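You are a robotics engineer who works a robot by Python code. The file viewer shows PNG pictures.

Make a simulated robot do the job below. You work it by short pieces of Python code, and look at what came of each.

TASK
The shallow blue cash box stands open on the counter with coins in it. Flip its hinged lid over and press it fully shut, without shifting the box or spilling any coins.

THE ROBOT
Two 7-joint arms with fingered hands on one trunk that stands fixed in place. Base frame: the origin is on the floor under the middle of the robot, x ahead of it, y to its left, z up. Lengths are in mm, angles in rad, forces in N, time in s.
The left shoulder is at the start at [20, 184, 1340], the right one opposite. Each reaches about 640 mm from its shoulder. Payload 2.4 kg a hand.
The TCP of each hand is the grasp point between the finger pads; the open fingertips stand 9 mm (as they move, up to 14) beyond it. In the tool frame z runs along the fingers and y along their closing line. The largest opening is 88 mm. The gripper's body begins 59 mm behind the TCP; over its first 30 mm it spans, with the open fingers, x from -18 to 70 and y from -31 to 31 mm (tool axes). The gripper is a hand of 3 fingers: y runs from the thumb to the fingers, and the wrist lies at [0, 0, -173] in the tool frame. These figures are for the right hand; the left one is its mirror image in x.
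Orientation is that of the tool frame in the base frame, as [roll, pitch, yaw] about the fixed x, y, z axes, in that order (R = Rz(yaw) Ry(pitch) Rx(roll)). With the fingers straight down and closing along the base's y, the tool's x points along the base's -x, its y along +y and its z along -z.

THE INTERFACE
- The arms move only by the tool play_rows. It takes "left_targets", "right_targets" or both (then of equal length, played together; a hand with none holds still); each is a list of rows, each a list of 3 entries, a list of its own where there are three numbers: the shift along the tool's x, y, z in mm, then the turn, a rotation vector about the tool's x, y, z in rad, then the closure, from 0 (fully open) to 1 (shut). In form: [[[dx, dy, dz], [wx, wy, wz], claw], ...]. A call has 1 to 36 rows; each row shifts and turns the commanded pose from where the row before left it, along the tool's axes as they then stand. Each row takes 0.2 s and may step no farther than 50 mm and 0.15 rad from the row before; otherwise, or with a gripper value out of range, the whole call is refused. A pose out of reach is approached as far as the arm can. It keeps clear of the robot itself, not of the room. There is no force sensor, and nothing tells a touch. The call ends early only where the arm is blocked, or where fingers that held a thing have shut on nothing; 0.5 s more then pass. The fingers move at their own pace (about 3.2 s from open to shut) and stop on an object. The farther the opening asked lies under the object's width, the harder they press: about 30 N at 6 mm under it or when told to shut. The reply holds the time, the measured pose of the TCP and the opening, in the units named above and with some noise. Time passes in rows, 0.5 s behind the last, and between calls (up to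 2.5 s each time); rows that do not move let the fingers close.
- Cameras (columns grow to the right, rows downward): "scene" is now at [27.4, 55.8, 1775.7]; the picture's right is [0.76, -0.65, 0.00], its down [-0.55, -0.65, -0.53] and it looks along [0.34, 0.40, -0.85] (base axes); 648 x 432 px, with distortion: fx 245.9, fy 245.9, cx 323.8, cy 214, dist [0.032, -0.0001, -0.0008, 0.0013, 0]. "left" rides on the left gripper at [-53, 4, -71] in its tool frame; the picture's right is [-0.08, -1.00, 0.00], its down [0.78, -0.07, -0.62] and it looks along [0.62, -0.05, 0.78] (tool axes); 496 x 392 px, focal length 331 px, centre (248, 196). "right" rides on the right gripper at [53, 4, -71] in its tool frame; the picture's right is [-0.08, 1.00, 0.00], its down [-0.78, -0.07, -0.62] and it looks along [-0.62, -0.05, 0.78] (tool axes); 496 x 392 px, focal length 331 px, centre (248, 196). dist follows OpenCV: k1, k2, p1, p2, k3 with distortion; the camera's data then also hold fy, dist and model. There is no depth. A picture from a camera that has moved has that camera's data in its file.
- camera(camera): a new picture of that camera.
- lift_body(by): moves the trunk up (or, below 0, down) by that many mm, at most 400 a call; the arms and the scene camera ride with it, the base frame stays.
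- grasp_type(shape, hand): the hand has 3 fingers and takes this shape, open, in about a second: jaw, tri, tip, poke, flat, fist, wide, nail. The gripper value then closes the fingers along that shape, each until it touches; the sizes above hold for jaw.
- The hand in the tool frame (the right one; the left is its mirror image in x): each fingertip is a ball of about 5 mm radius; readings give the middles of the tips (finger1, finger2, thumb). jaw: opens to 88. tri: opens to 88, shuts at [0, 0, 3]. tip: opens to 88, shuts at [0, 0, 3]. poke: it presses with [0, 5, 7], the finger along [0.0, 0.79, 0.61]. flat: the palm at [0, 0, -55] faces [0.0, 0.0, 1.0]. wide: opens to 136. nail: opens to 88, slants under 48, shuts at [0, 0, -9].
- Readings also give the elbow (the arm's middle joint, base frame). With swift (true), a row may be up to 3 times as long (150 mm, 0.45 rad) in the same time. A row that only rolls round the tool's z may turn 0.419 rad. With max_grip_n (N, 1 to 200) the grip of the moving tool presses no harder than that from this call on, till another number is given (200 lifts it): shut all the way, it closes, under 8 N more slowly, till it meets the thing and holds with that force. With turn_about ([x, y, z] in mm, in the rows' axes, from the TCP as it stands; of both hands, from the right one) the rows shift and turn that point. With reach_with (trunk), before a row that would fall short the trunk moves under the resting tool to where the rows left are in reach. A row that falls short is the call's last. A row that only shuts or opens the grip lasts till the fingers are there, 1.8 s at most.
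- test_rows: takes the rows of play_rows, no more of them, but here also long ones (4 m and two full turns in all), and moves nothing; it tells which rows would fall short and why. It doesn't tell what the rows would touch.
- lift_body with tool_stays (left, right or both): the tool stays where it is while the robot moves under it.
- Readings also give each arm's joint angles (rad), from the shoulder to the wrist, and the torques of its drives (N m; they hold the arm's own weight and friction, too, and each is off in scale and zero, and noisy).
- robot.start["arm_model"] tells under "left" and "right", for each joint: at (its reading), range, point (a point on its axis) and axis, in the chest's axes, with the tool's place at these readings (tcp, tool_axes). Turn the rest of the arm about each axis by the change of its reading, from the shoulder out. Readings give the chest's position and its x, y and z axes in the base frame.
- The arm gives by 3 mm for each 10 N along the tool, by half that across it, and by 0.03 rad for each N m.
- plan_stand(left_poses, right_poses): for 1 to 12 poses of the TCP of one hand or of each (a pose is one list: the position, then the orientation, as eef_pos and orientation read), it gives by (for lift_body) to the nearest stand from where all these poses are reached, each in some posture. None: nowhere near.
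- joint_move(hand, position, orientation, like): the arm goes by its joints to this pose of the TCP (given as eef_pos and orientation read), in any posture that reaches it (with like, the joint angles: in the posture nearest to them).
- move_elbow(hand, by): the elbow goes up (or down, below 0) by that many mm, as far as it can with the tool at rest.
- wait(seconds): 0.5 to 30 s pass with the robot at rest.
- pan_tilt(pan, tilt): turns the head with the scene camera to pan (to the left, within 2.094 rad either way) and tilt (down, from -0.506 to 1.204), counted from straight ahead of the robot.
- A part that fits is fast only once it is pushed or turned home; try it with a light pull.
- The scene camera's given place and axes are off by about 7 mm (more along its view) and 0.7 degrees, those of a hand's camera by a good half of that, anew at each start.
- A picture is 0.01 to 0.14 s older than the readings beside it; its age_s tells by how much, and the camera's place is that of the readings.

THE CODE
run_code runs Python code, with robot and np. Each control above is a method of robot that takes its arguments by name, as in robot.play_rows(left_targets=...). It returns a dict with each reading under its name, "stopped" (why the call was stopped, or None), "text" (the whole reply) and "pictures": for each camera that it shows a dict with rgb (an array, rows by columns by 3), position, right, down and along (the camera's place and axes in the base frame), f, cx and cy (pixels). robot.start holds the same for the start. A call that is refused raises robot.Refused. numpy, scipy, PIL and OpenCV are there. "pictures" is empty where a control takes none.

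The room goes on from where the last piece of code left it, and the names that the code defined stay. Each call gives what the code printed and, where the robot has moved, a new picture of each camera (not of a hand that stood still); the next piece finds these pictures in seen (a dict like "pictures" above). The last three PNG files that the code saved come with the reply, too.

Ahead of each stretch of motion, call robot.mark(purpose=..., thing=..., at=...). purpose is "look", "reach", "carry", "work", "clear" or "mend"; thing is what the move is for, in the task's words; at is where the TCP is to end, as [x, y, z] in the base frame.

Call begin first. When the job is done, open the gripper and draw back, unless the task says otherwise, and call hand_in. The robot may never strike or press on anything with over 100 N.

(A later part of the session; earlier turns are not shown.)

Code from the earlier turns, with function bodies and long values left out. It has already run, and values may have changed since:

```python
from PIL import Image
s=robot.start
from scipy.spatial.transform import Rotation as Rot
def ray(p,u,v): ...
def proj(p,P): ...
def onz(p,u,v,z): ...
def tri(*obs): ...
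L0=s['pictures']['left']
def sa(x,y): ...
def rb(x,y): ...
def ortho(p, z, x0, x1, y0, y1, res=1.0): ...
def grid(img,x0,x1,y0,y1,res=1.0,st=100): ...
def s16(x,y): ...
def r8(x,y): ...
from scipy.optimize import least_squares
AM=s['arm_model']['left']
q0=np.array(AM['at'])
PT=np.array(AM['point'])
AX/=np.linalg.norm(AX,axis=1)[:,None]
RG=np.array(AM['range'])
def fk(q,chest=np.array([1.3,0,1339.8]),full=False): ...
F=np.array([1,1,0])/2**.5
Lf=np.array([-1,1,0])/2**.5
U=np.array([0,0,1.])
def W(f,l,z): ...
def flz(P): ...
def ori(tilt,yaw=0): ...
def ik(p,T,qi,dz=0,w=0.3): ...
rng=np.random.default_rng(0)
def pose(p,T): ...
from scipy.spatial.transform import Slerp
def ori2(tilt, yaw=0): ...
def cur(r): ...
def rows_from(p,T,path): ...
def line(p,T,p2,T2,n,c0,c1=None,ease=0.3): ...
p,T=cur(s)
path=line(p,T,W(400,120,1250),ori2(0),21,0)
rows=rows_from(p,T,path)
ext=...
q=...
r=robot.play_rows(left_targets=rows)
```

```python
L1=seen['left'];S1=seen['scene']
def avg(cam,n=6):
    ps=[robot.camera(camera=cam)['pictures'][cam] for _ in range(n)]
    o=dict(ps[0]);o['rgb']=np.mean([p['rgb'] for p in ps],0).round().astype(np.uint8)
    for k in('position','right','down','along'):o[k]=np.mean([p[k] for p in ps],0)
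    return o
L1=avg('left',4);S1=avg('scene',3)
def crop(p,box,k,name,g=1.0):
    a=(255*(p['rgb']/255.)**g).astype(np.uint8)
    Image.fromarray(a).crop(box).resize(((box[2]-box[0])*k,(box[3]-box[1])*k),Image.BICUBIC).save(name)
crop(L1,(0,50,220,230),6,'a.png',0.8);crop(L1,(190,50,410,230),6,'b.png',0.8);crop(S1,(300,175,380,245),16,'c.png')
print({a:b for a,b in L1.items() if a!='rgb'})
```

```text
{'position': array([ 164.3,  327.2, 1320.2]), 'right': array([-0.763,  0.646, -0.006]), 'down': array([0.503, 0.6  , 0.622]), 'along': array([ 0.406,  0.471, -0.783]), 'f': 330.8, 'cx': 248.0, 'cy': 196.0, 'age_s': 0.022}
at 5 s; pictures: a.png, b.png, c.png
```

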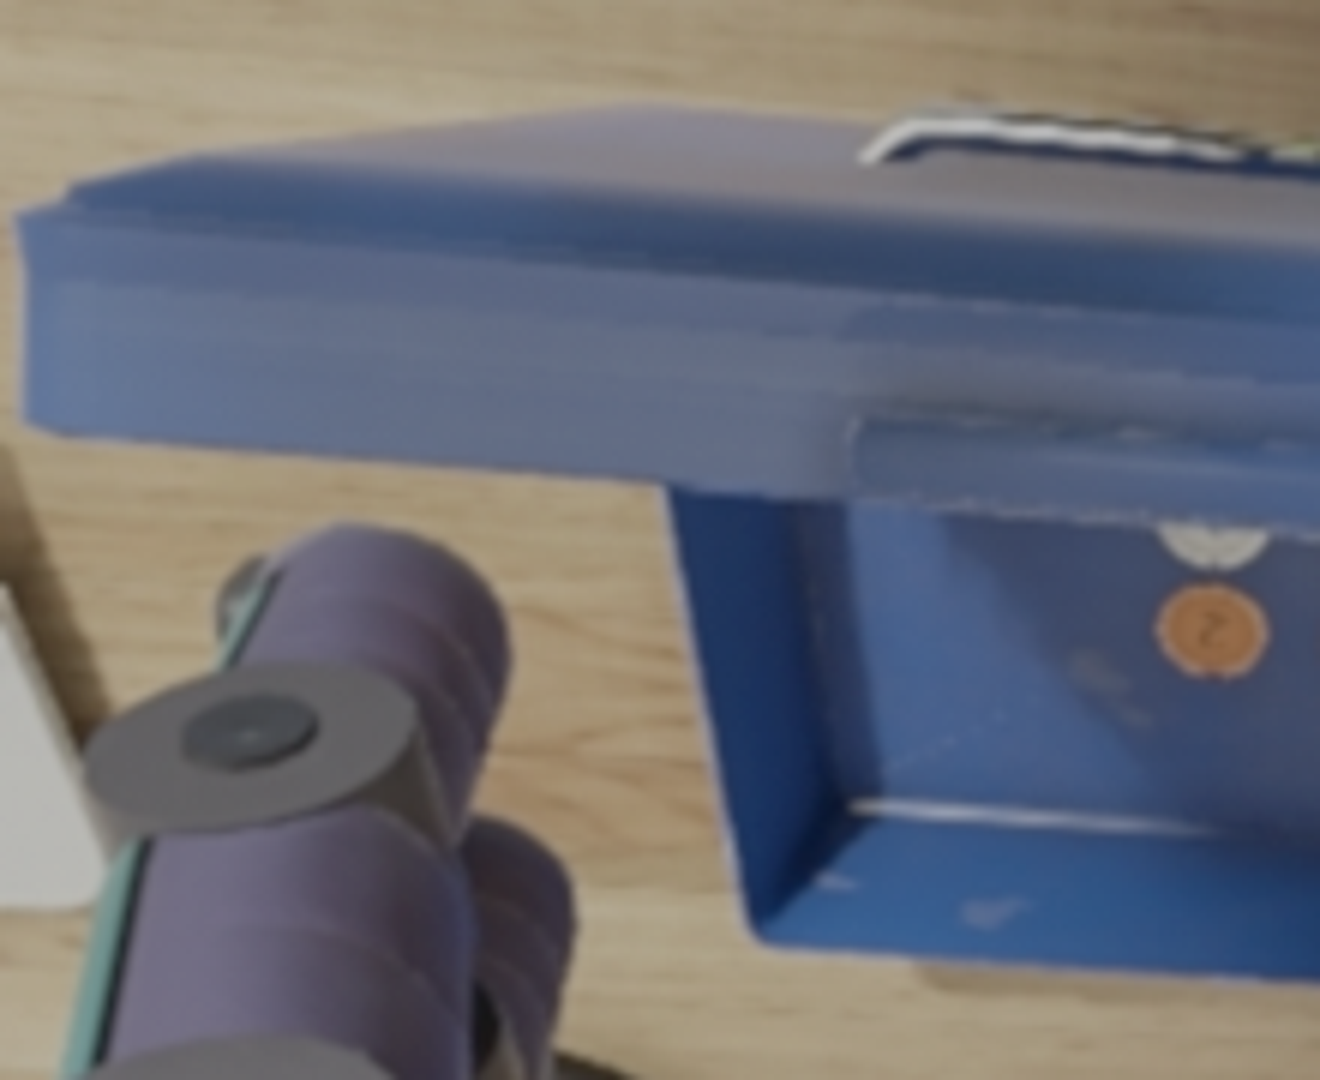

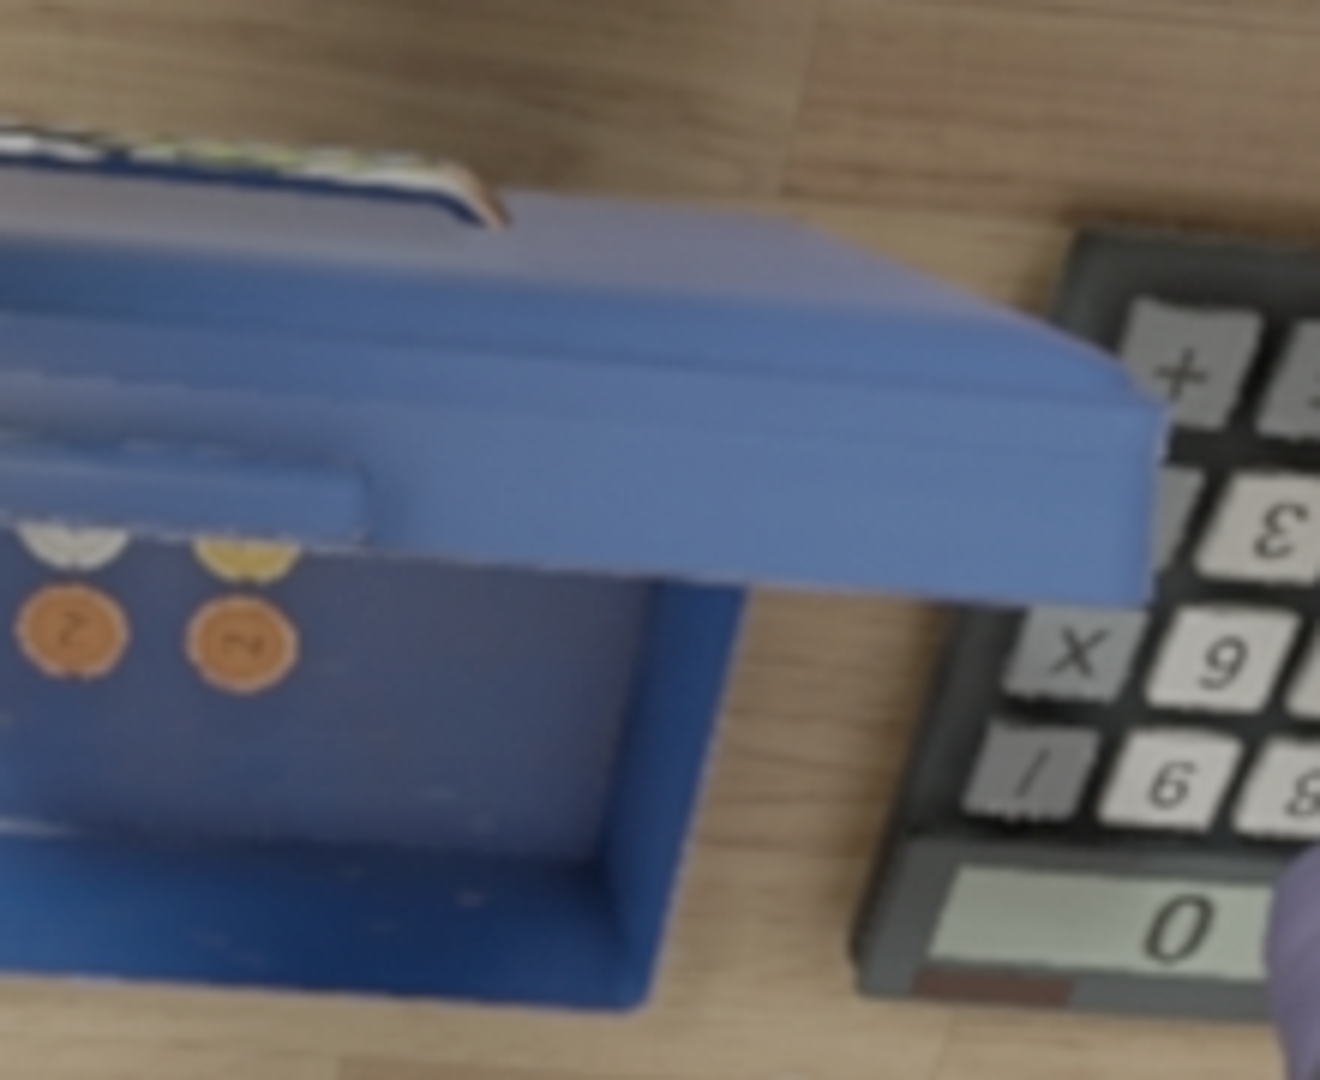

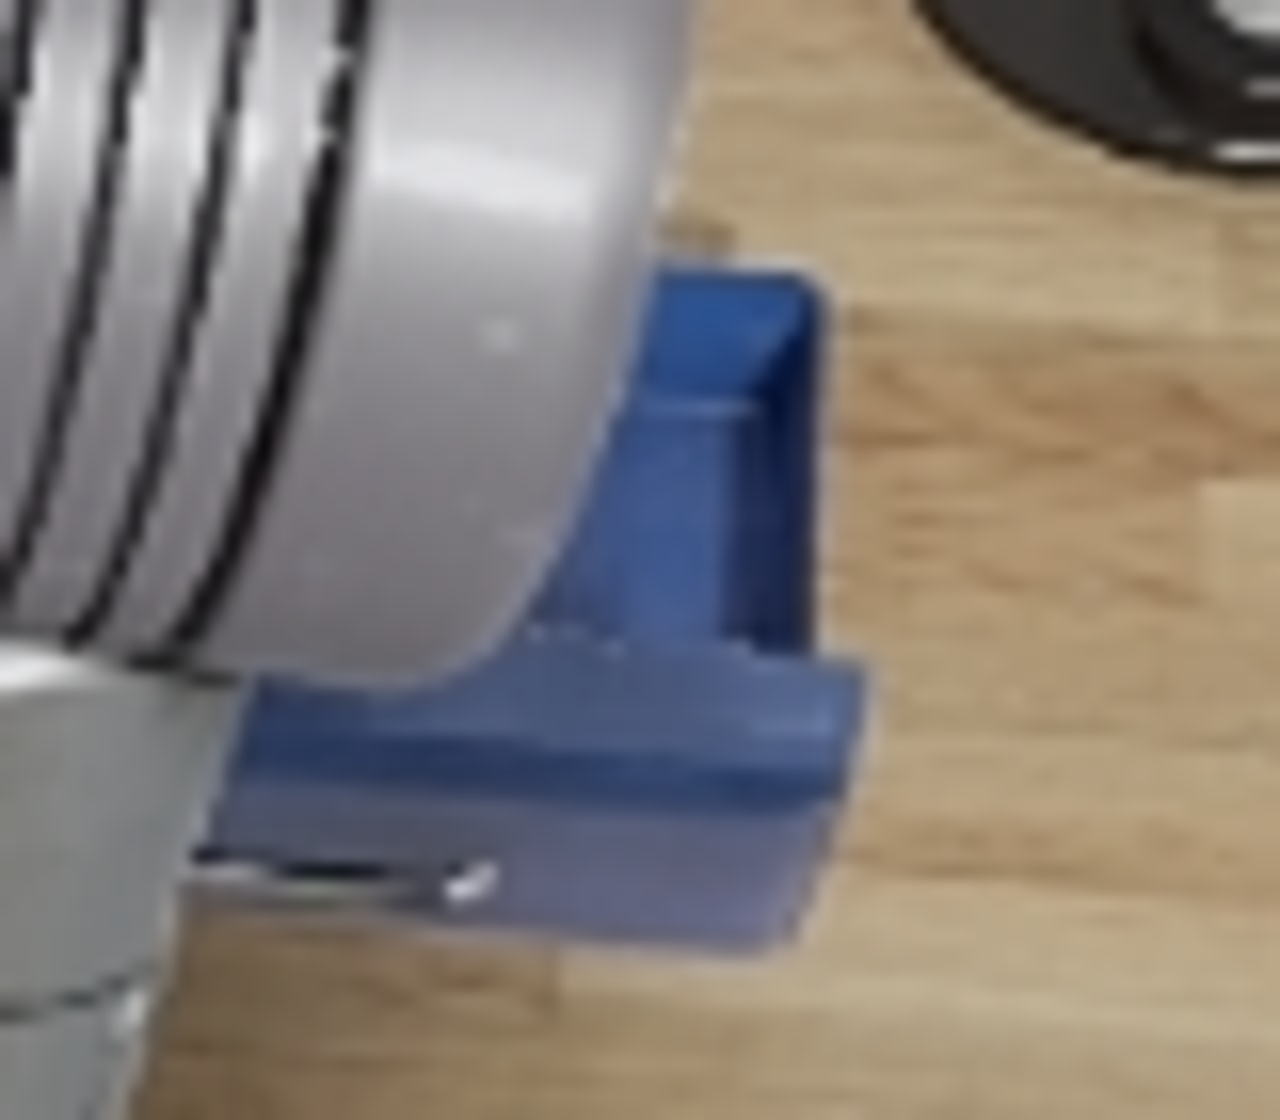

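```python
def la(x,y): return (L1,x/6-.5,50+y/6-.5)
def lb(x,y): return (L1,190+x/6-.5,50+y/6-.5)
def T3(n,*o):
    X,e=tri(*o);print(n,flz(X).round(),e);return X
T3('far R rim',la(752,942),s16(828,272))
T3('far R floor',la(838,800),s16(765,410))
T3('coin',la(1212,632),s16(410,572))
T3('lid rim R',la(25,430),s16(872,665))
T3('lid rim L',lb(1150,605),sa(371,449))
T3('handle R',la(865,160),s16(492,868))
T3('lid low R',la(630,102),s16(785,952))
T3('lid low R',la(630,102),r8(250,520))
T3('lid low R',la(630,102),r8(300,470))
T3('calc 9',lb(1225,665),sa(303,408))
T3('calc +',lb(1180,372),sa(317,521))
for z in (860,900,920,940):
    print(z,'far rim',flz(onz(*la(752,942),z)).round(),flz(onz(*lb(648,1012),z)).round(),'side',flz(onz(*la(664,490),z)).round(),flz(onz(*lb(750,590),z)).round(),'low',flz(onz(*la(630,102),z)).round(),flz(onz(*lb(800,215),z)).round())
for z in (1060,1080,1100):
    print(z,'lid rim',flz(onz(*la(25,430),z)).round(),flz(onz(*lb(1150,605),z)).round(),'top',flz(onz(*la(18,212),z)).round(),flz(onz(*lb(1168,410),z)).round(),'crown',flz(onz(*la(200,155),z)).round(),flz(onz(*lb(1020,320),z)).round())
```

```text
far R rim [689. -45. 941.] [3.7, 3.7]
far R floor [670. -32. 903.] [3.2, 3.2]
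coin [630.  62. 872.] [3.6, 3.6]
lid rim R [ 461.  -41. 1118.] [2.3, 2.3]
lid rim L [ 445.  203. 1150.] [3.2, 3.2]
handle R [ 452.   32. 1040.] [3.1, 3.1]
lid low R [478. -35. 955.] [5.8, 5.8]
lid low R [471. -30. 958.] [0.8, 0.8]
lid low R [464. -23. 970.] [3.8, 3.8]
calc 9 [ 532.  285. 1036.] [16.3, 16.3]
calc + [497. 287. 961.] [2.2, 2.2]
860 far rim [756. -80. 860.] [757. 239. 860.] side [603. -80. 860.] [605. 240. 860.] low [505. -70. 860.] [505. 231. 860.]
900 far rim [721. -63. 900.] [721. 229. 900.] side [581. -63. 900.] [583. 229. 900.] low [491. -54. 900.] [492. 221. 900.]
920 far rim [703. -54. 920.] [703. 223. 920.] side [570. -54. 920.] [572. 224. 920.] low [485. -46. 920.] [485. 216. 920.]
940 far rim [685. -46. 940.] [686. 218. 940.] side [559. -46. 940.] [560. 218. 940.] low [478. -38. 940.] [478. 211. 940.]
1060 lid rim [ 490.  -84. 1060.] [ 491.  246. 1060.] top [ 458.  -73. 1060.] [ 460.  238. 1060.] crown [ 448.  -47. 1060.] [ 448.  214. 1060.]
1080 lid rim [ 479.  -69. 1080.] [ 480.  236. 1080.] top [ 450.  -59. 1080.] [ 451.  229. 1080.] crown [ 441.  -34. 1080.] [ 441.  206. 1080.]
1100 lid rim [ 468.  -54. 1100.] [ 469.  226. 1100.] top [ 441.  -44. 1100.] [ 442.  219. 1100.] crown [ 433.  -22. 1100.] [ 433.  198. 1100.]
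at 5 s; pictures: none, as the robot has not moved
```

```python
for z in (900,920,940,960):
    print(z,'R0 rim',flz(onz(*r8(340,655),z)).round(),flz(onz(*r8(632,1012),z)).round(),'corner',flz(onz(*r8(248,520),z)).round(),'low edge',flz(onz(*r8(632,190),z)).round(),'S',flz(onz(*s16(828,272),z)).round(),flz(onz(*s16(815,640),z)).round())
for z in (1080,1100,1120,1140):
    print(z,flz(onz(*s16(872,665),z)).round(),flz(onz(*sa(371,449),z)).round())
T3('wood joint',r8(415,215),s16(555,1005))
T3('knob',(L1,220,3),sa(602,680))
T3('counter corner',(L1,497,48),(L0,117,84))
T3('calc 0',(L1,466,118),(L0,73,26))
T3('calc 0',(L1,466,118),sa(185,510))
T3('calc corner',(L1,487,99),(L0,83,53))
T3('scale corner',(L1,16,199),sa(962,375))
```

```text
900 R0 rim [550. -26. 900.] [678. -26. 900.] corner [510. -24. 900.] low edge [507.  53. 900.] S [725. -47. 900.] [604. -47. 900.]
920 R0 rim [534. -28. 920.] [657. -28. 920.] corner [496. -26. 920.] low edge [493.  48. 920.] S [709. -46. 920.] [592. -45. 920.]
940 R0 rim [519. -30. 940.] [637. -31. 940.] corner [482. -28. 940.] low edge [479.  43. 940.] S [694. -44. 940.] [580. -44. 940.]
960 R0 rim [504. -33. 960.] [617. -33. 960.] corner [468. -30. 960.] low edge [466.  37. 960.] S [679. -43. 960.] [567. -42. 960.]
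1080 [ 487.  -45. 1080.] [ 492.  225. 1080.]
1100 [ 475.  -43. 1100.] [ 479.  219. 1100.]
1120 [ 463.  -41. 1120.] [ 467.  213. 1120.]
1140 [ 450.  -39. 1140.] [ 454.  207. 1140.]
wood joint [477.  18. 919.] [7.6, 7.6]
knob [420.  75. 869.] [10.6, 10.6]
counter corner [433. 451. 863.] [7.6, 7.6]
calc 0 [500. 397. 941.] [3.7, 3.7]
calc 0 [506. 396. 942.] [3.8, 3.8]
calc corner [479. 420. 929.] [3.7, 3.7]
scale corner [ 700. -218.  926.] [2.2, 2.2]
at 5 s; pictures: none, as the robot has not moved
```

```python
robot.mark(purpose="reach",thing="lid of the blue cash box",at=[float(v) for v in W(400,120,1160)])
r=robot.lift_body(by=-90);print(r['text'])
print(flz(r['left_eef_pos']))
L2=avg('left',4);S2=avg('scene',3);R2=avg('right',3)
crop(L2,(0,70,250,320),5,'a.png',0.8);crop(L2,(200,70,450,320),5,'b.png',0.8);crop(S2,(300,170,380,240),16,'c.png')
```

```text
time_s: 6.4
left_eef_pos: [197.7, 367.8, 1160.3]
left_orientation: [3.135, -0.002, 0.784]
left_grip_width: 87.8
left_shape: jaw
left_fingertips: [[-7.9, 49.2, 2.8], [7.1, 49.3, 3.4], [-0.4, -50.4, 3.0]]
left_joint angles: [2.794, 0.024, -0.916, 2.131, 0.372, -0.808, -1.939]
left_joint torques: [3.28, -2.22, -0.96, -1.35, 0.03, -0.02, -0.03]
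left_elbow: [114.3, 210.9, 1470.7]
right_eef_pos: [220.5, 44.3, 1256.4]
right_orientation: [-3.141, -0.001, -3.141]
right_grip_width: 88.1
right_shape: jaw
right_fingertips: [[8.1, 49.0, 4.0], [-8.0, 49.3, 4.6], [-0.4, -50.7, 2.7]]
right_joint angles: [2.784, -0.054, 1.042, 1.639, -0.293, -1.281, -0.466]
right_joint torques: [3.17, 2.05, 0.65, -1.68, -0.1, 0.05, 0.07]
right_elbow: [117.6, -147.8, 1465.3]
trunk travel left (down, up): [-463.0, 367.0]
chest position: [1.0, 0.8, 1249.5]
chest axes: [[1.0, 0.0, -0.0002], [0.0, 1.0, -0.0002], [0.0002, 0.0002, 1.0]]
head pan, tilt: [0.867, 1.018]
[ 399.869  120.279 1160.3  ]
at 6 s; pictures: scene, right, left, a.png, b.png, c.png
```

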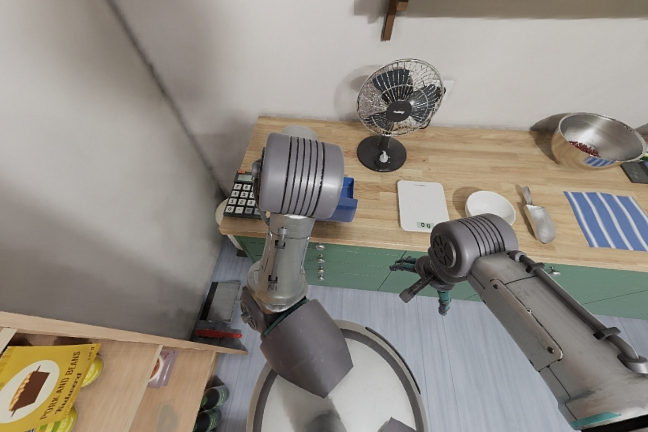

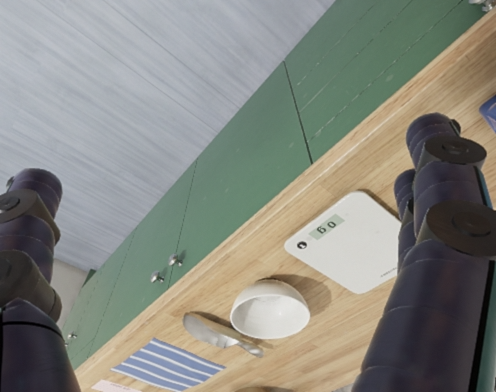

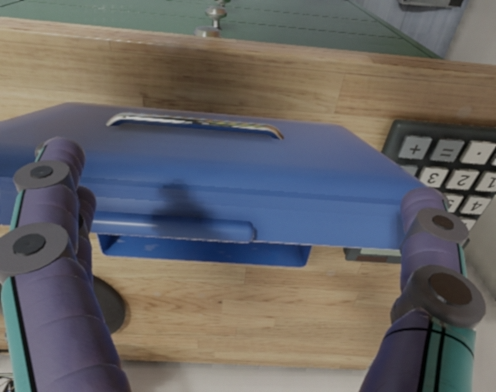

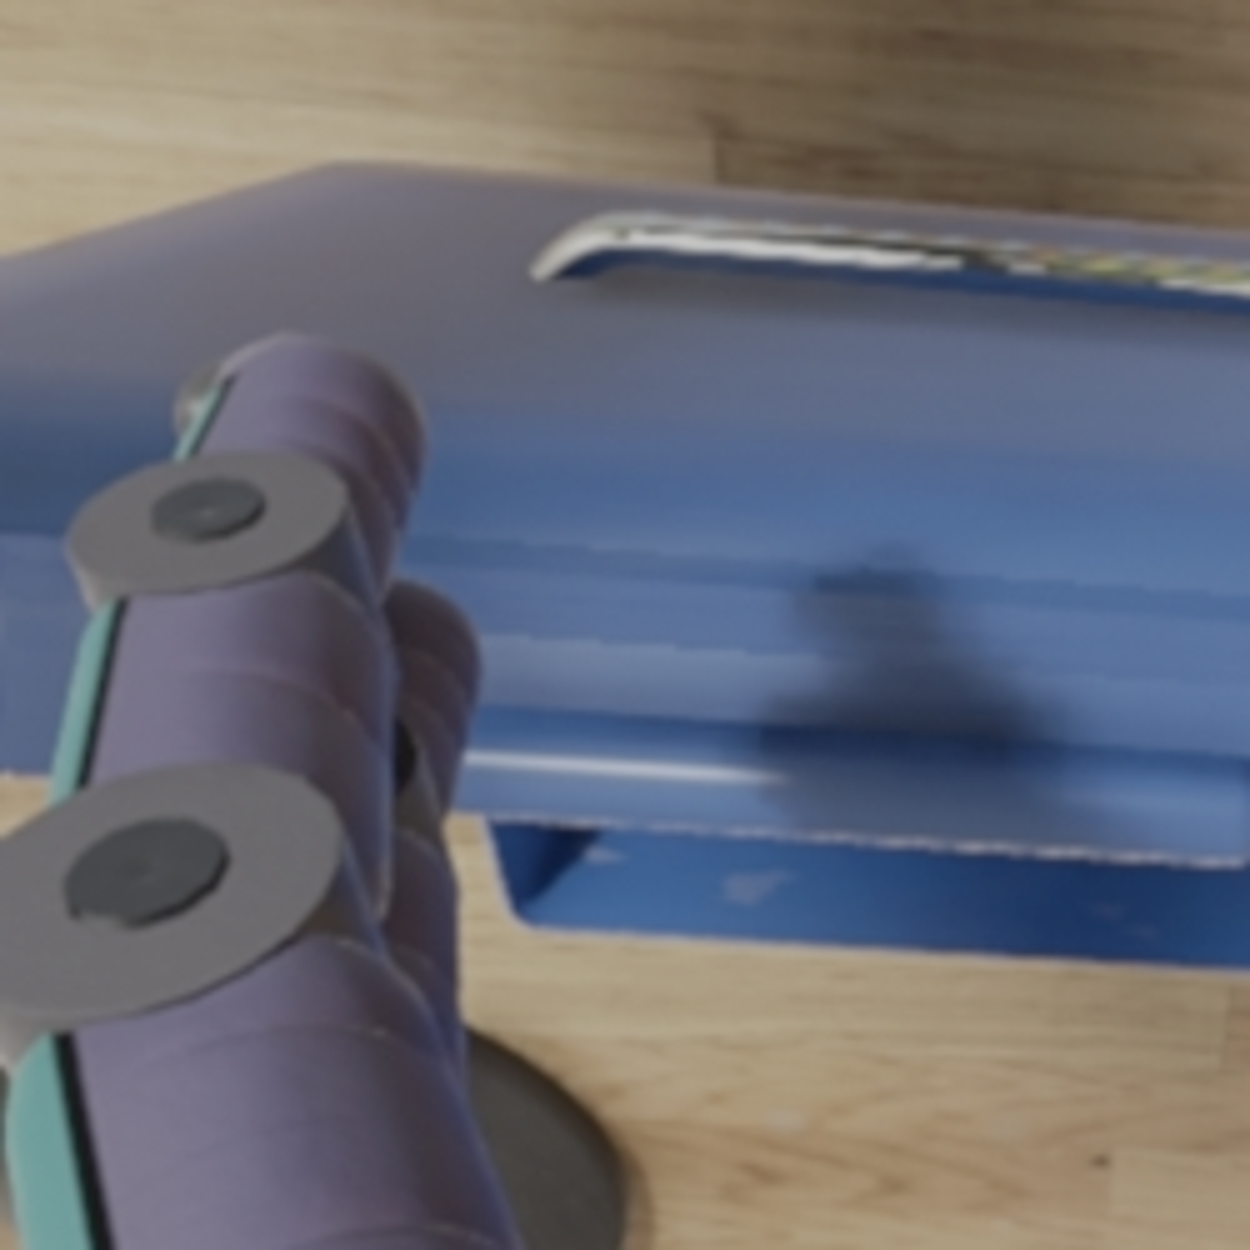

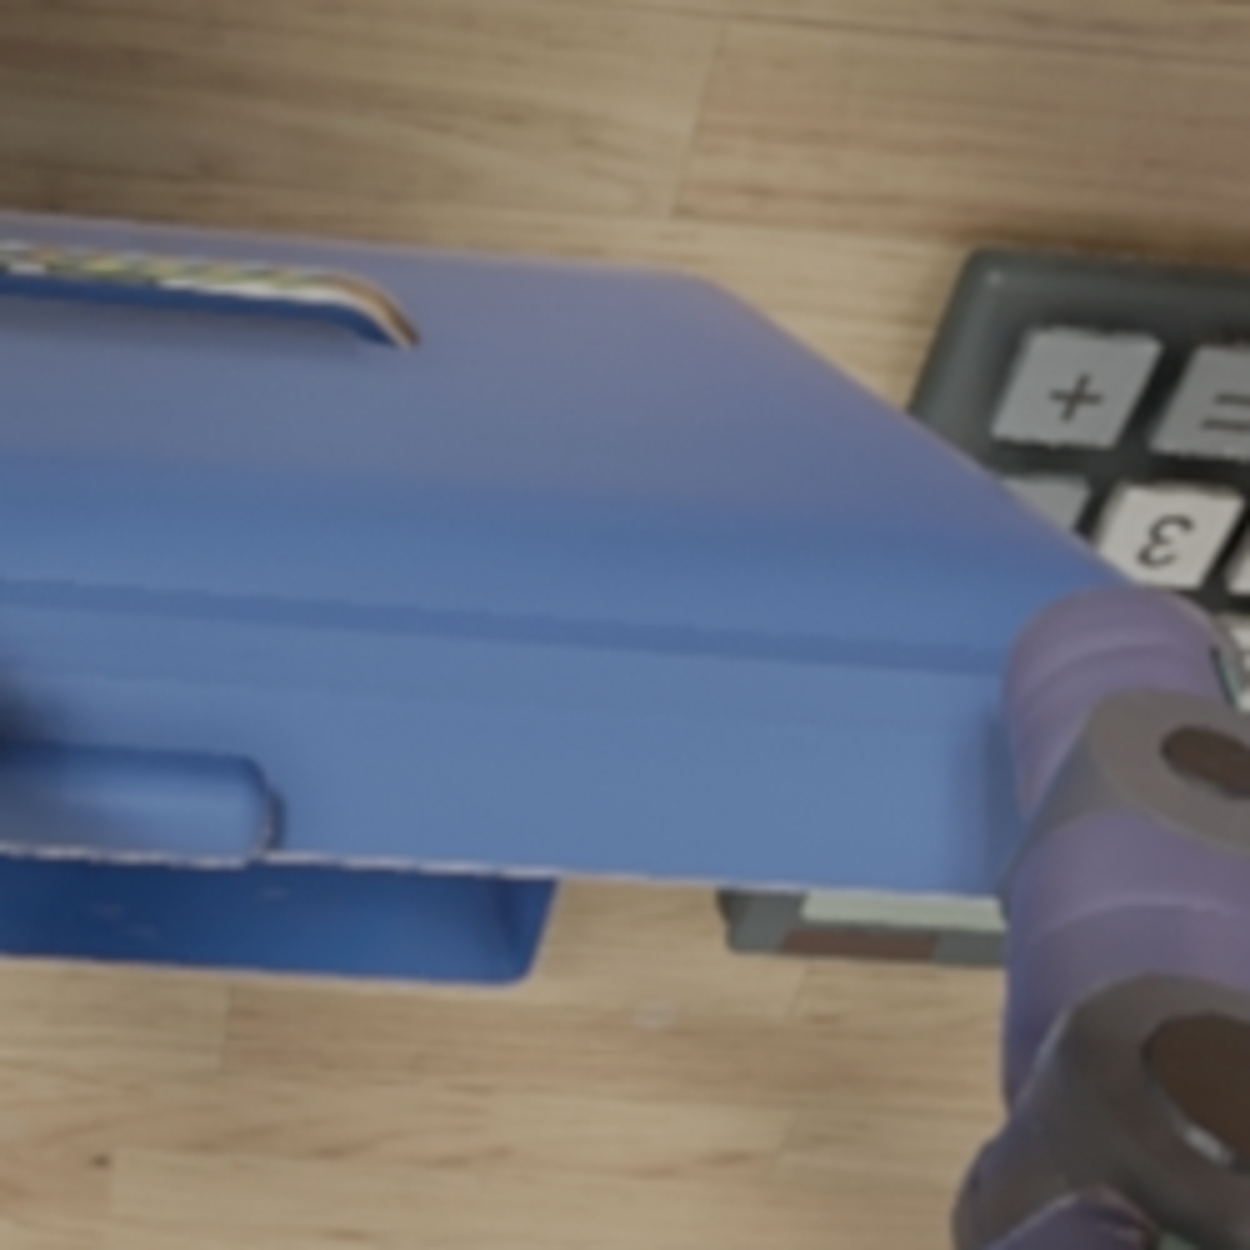

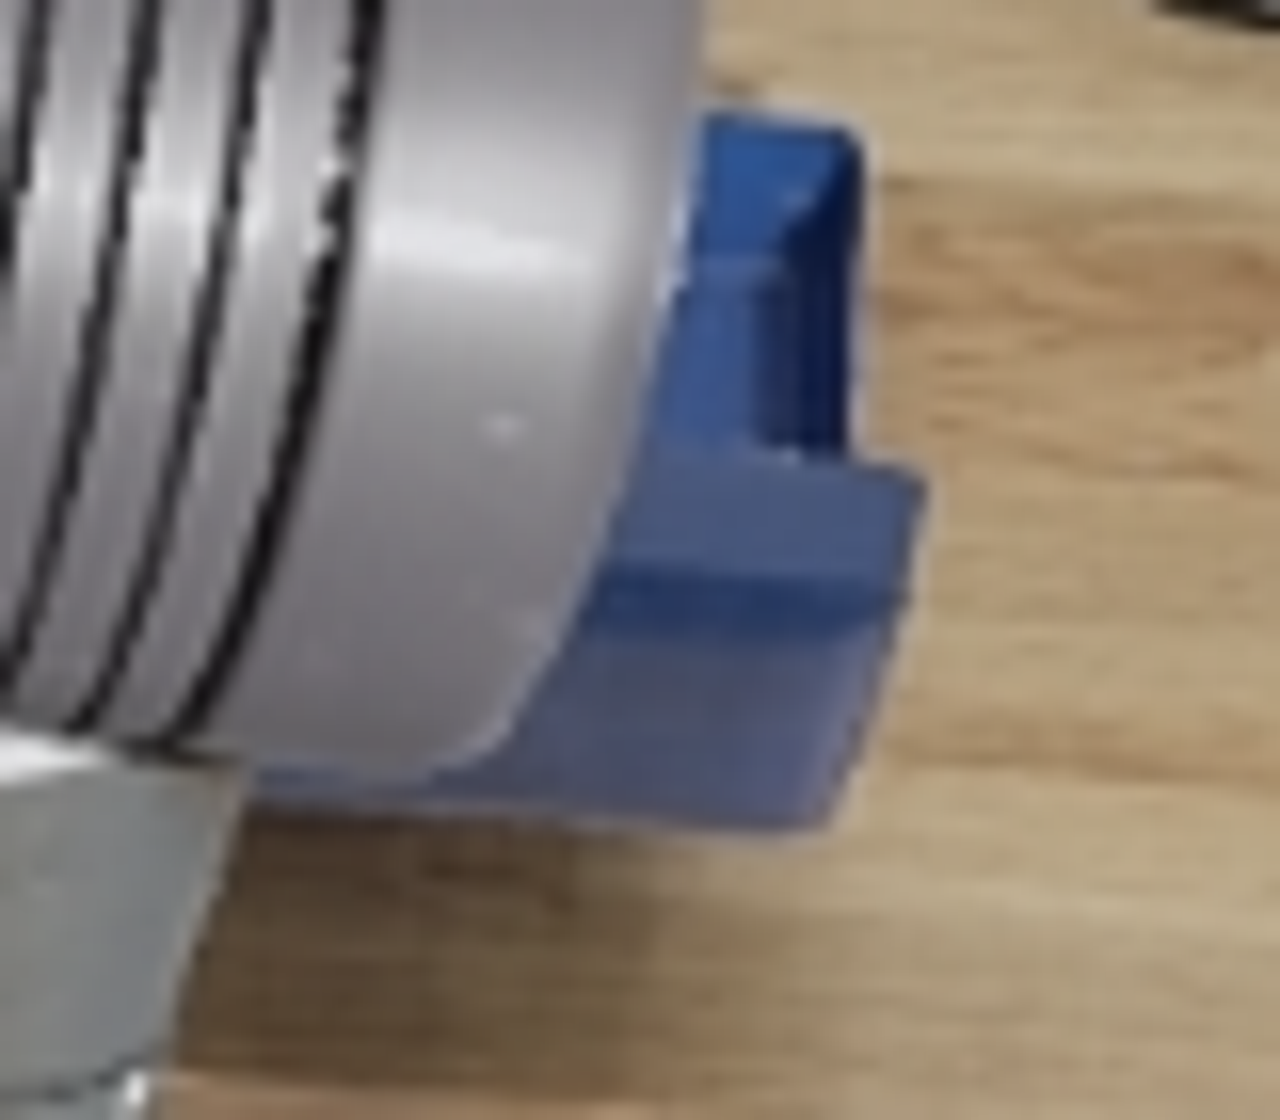

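```python
def ma(x,y): return (L2,x/5-.5,70+y/5-.5)
def mb(x,y): return (L2,200+x/5-.5,70+y/5-.5)
def t16(x,y): return (S2,300+x/16-0.5,170+y/16-0.5)
print(flz(L1['position']),flz(L2['position']))
T3('far R rim',la(752,942),ma(518,926))
T3('far L rim',lb(648,1012),mb(527,986))
T3('scuff',la(985,912),ma(745,885))
T3('handle R',la(865,162),ma(535,278))
T3('handle L',lb(505,226),mb(415,346))
T3('low R',la(630,102),ma(330,160))
T3('low L',lb(800,215),mb(700,273))
T3('tab L rim',lb(372,548),mb(272,852))
T3('tab L top',lb(358,546),mb(248,865))
T3('calc +',lb(1180,372),mb(1075,397))
T3('calc 3',lb(1285,525),mb(1167,538))
T3('wood',lb(778,195),mb(670,217))
T3('wood2',lb(945,1035),mb(795,1000))
T3('S far R rim',s16(828,272),t16(866,128))
T3('S lid rim R',s16(872,665),t16(928,478))
T3('S low R',s16(785,952),t16(825,832))
for z in (940,950,960,970):
    print(z,[np.linalg.norm(onz(*a,z)-onz(*b,z)).round(1) for a,b in((la(752,942),lb(648,1012)),(ma(518,926),mb(527,986)))])
# lines along the hinge: intersect in the f-z plane
def fz(n,a,b):
    A=[];c=[]
    for o in (a,b):
        p_,d=ray(*o);p_=flz(p_)[[0,2]];d=flz(d)[[0,2]];nn=np.array([d[1],-d[0]]);A.append(nn);c.append(nn@p_)
    print(n,np.linalg.solve(A,c).round(1))
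fz('lid rim',lb(700,578),mb(700,884))
fz('skirt top',lb(700,420),mb(700,716))
fz('step',lb(700,368),mb(700,650))
fz('crown',lb(700,295),mb(700,510))
fz('low',lb(700,207),mb(600,262))
fz('far rim',lb(300,993),mb(250,969))
```

```text
[ 347.543  115.188 1320.2  ] [ 345.846  115.753 1230.7  ]
far R rim [666. -36. 961.] [0.5, 0.5]
far L rim [668. 213. 959.] [0.4, 0.4]
scuff [669.  14. 942.] [0.0, 0.0]
handle R [ 450.   33. 1038.] [0.4, 0.4]
handle L [ 449.  145. 1038.] [0.9, 0.9]
low R [466. -25. 972.] [0.4, 0.4]
low L [469. 204. 967.] [0.1, 0.1]
tab L rim [ 455.  126. 1125.] [0.9, 0.9]
tab L top [ 453.  124. 1129.] [0.6, 0.6]
calc + [505. 298. 935.] [0.8, 0.8]
calc 3 [538. 333. 932.] [0.6, 0.6]
wood [485. 214. 906.] [0.7, 0.7]
wood2 [681. 291. 947.] [1.8, 1.8]
S far R rim [690. -44. 946.] [0.2, 0.2]
S lid rim R [ 462.  -41. 1121.] [0.1, 0.1]
S low R [468. -36. 985.] [0.2, 0.2]
940 [np.float64(263.6), np.float64(268.1)]
950 [np.float64(256.7), np.float64(258.9)]
960 [np.float64(249.7), np.float64(249.7)]
970 [np.float64(242.8), np.float64(240.5)]
lid rim [ 456.1 1124.4]
skirt top [ 439.  1120.5]
step [ 435.  1116.3]
crown [ 436.7 1090.9]
low [470.8 961. ]
far rim [674.3 954.2]
at 6 s; pictures: none, as the robot has not moved
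```

```python
HF,HZ,NT,LC=497.8,957.,27.,93.
def arc(th,r_,tilt,gap=0.):
    a=np.radians(th);t=np.radians(tilt)
    n=NT+5+gap+max(0,16*np.sin(t-a))
    ball=W(HF+r_*np.cos(a)-n*np.sin(a),LC,HZ+r_*np.sin(a)+n*np.cos(a))
    T=ori2(tilt);return ball-T@np.array([8,0,3.]),T
CMD=(W(400,120,1160),ori2(0))
pre=arc(104,157,17,9)
pathA=line(*CMD,*pre,14,0)
pathA=[(a,b,min(1,(k+1)/12)) for k,(a,b,c) in enumerate(pathA)]
def sched(th): 
    u=(104-th)/104;return 157-7*u,17+6*min(1,2*u)
full=[arc(th,*sched(th))+(1,) for th in np.linspace(104,-3,18)]
for a,b,c in [pathA[-1]]+full[::3]+[full[-1]]:print(flz(a).round())
print(robot.test_rows(left_targets=rows_from(*CMD,pathA+full))['text'])
```

```text
[ 412.   93. 1100.]
[ 420.   93. 1102.]
[ 471.   93. 1115.]
[ 522.   93. 1111.]
[ 570.   93. 1091.]
[ 608.   93. 1057.]
[ 632.   93. 1017.]
[641.  93. 988.]
every row is in reach
left fingertips at the last pose, as now bent (base frame): [[419.0, 479.0, 983.0], [429.0, 489.0, 989.0], [354.0, 554.0, 986.0]]
at 6 s; pictures: scene
```

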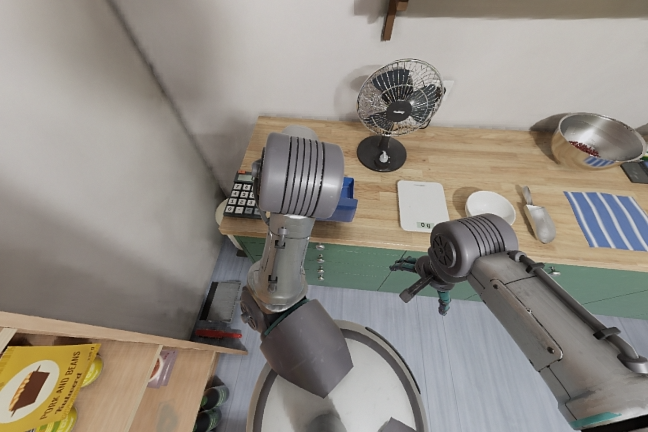

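```python
def go(path,**kw):
    global CMD,r
    r=robot.play_rows(left_targets=rows_from(*CMD,path),**kw);CMD=path[-1][:2]
    p,T=cur(r)
    print('stopped',r['stopped'],'cmd',flz(CMD[0]).round(1),'is',flz(p).round(1),'rot err',Rot.from_matrix(CMD[1].T@T).as_rotvec(),'grip',r['left_grip_width'])
    print('q',r['left_joint angles'],'tau',r['left_joint torques'],'tips',r['left_fingertips'],'chest',r['chest position'])
    return r
robot.mark(purpose="reach",thing="lid of the blue cash box",at=[float(v) for v in pre[0]])
rA=go(pathA)
L3=avg('left',3);crop(L3,(0,0,496,392),3,'a.png',0.8)
```

```text
stopped None cmd [ 411.5   93.  1099.9] is [ 411.5   91.6 1101.1] rot err [-0.001 -0.005  0.   ] grip 0.1
q [2.794, 0.175, -0.663, 2.389, 0.527, -0.094, -1.97] tau [3.83, -2.3, -0.54, -1.07, -0.02, 0.02, -0.01] tips [[-7.7, 4.0, 3.4], [8.3, 4.1, 3.5], [0.0, -1.6, 3.6]] chest [1.1, 0.5, 1249.5]
at 11 s; pictures: scene, left, a.png
```

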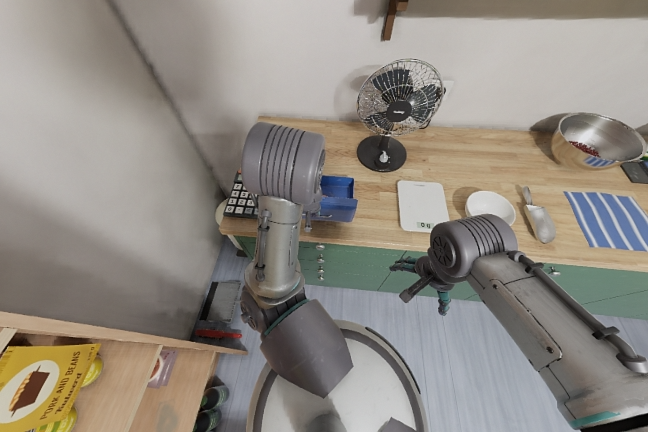

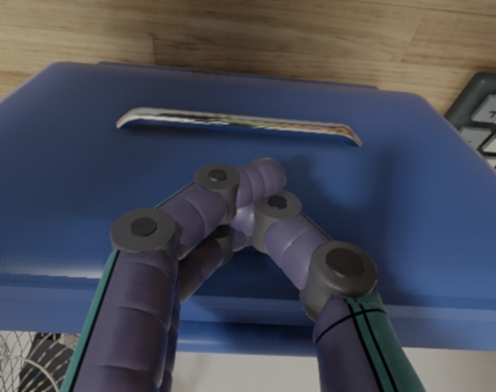

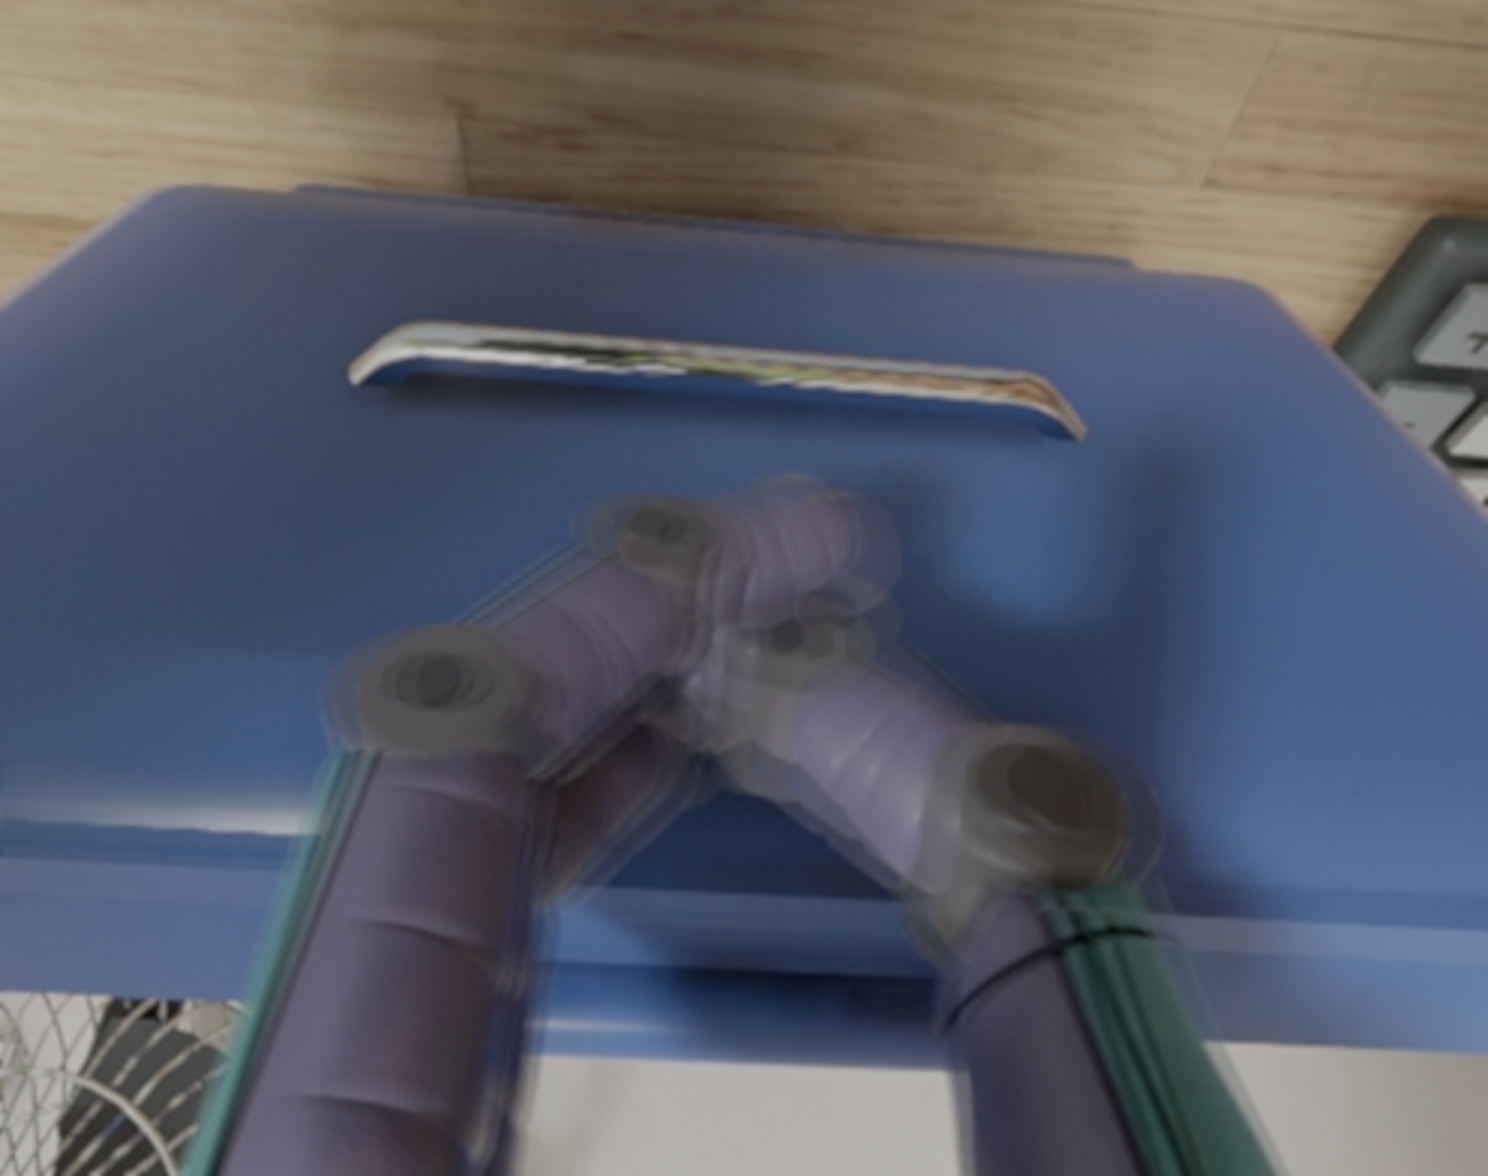

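```python
S3=avg('scene',3)
def n3(x,y): return (L3,x/3-.5,y/3-.5)
T3('handle R',la(865,162),ma(535,278),n3(352,383))
T3('handle L',lb(505,226),mb(415,346),n3(1084,438))
T3('low R',la(630,102),ma(330,160),n3(165,186))
T3('low L',lb(800,215),mb(700,273),n3(1258,280))
T3('wood',lb(778,195),mb(670,217),n3(1200,187))
T3('wood j',ma(712,122),n3(458,115))
fz('lid rim',mb(700,884),n3(1350,1046))
fz('skirt top',mb(700,716),n3(1350,958))
fz('step',mb(700,650),n3(1350,922))
fz('lid rim',lb(700,578),n3(1350,1046))
fz('skirt top',lb(700,420),n3(1350,958))
for z in (900,950,960): print(flz(onz(*n3(298,185),z)).round(),flz(onz(*n3(1132,260),z)).round())
c=robot.camera(camera='left');print(c['text'])
crop(S3,(290,165,370,235),16,'b.png');crop(c['pictures']['left'],(100,100,400,350),4,'a.png',.8)
```

```text
handle R [ 448.   35. 1043.] [0.5, 0.7, 0.4]
handle L [ 446.  145. 1045.] [1.6, 0.6, 1.1]
low R [466. -25. 973.] [0.3, 0.8, 1.0]
low L [465. 201. 976.] [0.8, 0.7, 0.8]
wood [481. 212. 916.] [1.2, 0.6, 0.7]
wood j [472.  25. 929.] [0.7, 0.7]
lid rim [ 451.6 1128.8]
skirt top [ 436.4 1123.6]
step [ 430.6 1121.8]
lid rim [ 454.  1128.3]
skirt top [ 437.8 1123.2]
[515. -31. 900.] [516. 212. 900.]
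[480.  -7. 950.] [481. 187. 950.]
[473.  -2. 960.] [473. 182. 960.]
taken
at 14 s; pictures: b.png, a.png
```

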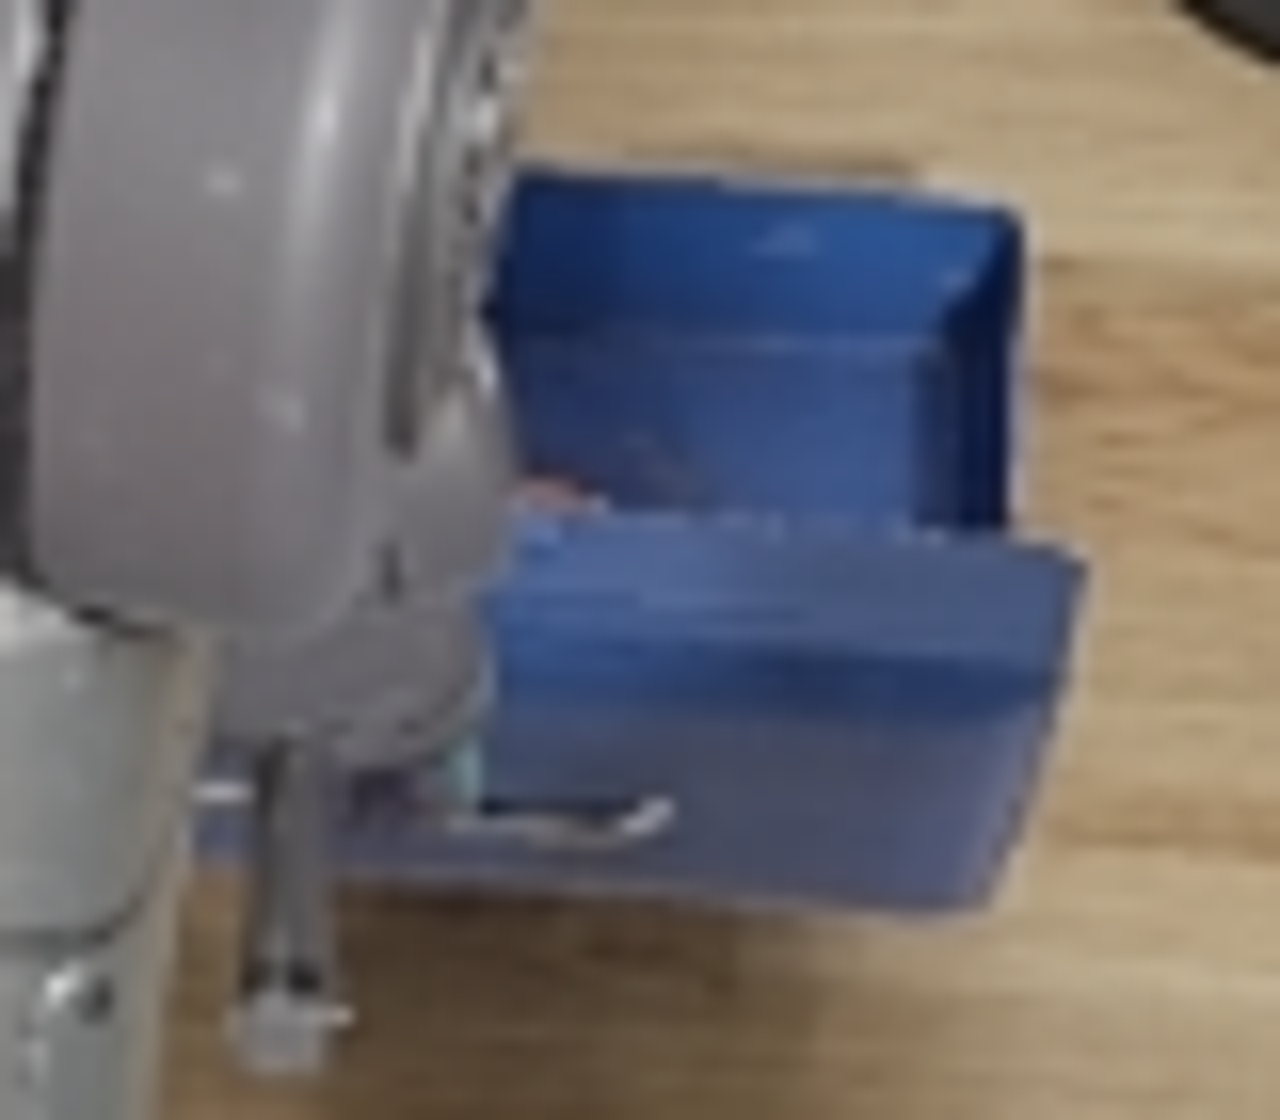

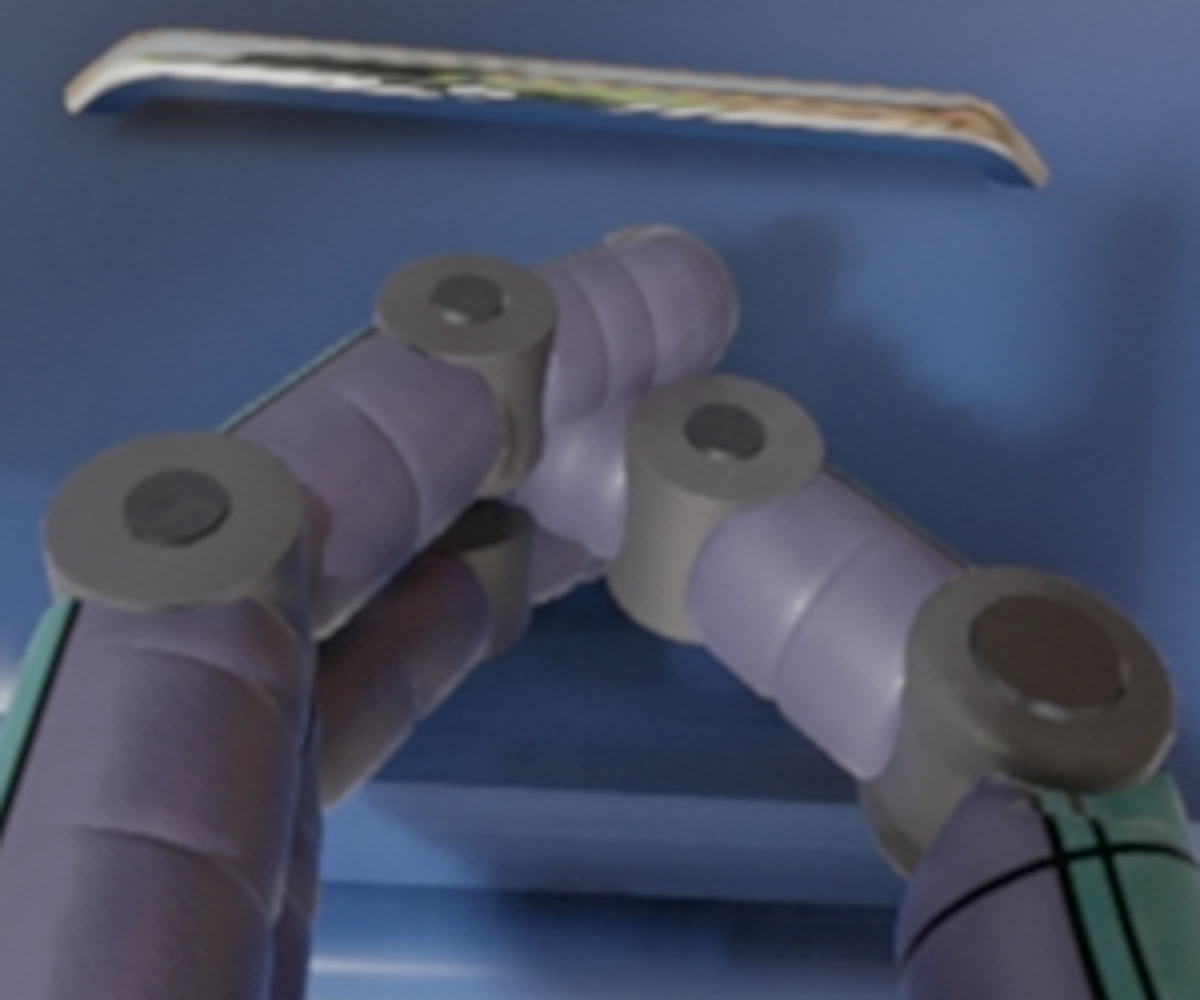

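```python
HF,HZ,LC=495.5,961.,91.
pathB=[arc(th,*sched(th))+(1,) for th in (104.5,102,99,96,93,90)]
robot.mark(purpose="work",thing="lid of the blue cash box",at=[float(v) for v in pathB[-1][0]])
rB=go(pathB)
S4=avg('scene',2);crop(S4,(290,165,370,235),16,'b.png')
```

```text
stopped None cmd [ 455.    91.  1117.3] is [ 454.4   90.4 1117. ] rot err [-0.006 -0.004 -0.003] grip 0.1
q [2.731, 0.161, -0.703, 2.185, 0.506, -0.25, -1.941] tau [3.71, -2.57, -0.53, -1.8, 0.05, 0.16, 0.03] tips [[-7.7, -4.4, 1.4], [8.0, -4.4, 0.2], [0.7, 4.1, -1.8]] chest [1.0, 0.8, 1249.5]
at 17 s; pictures: scene, left, b.png
```

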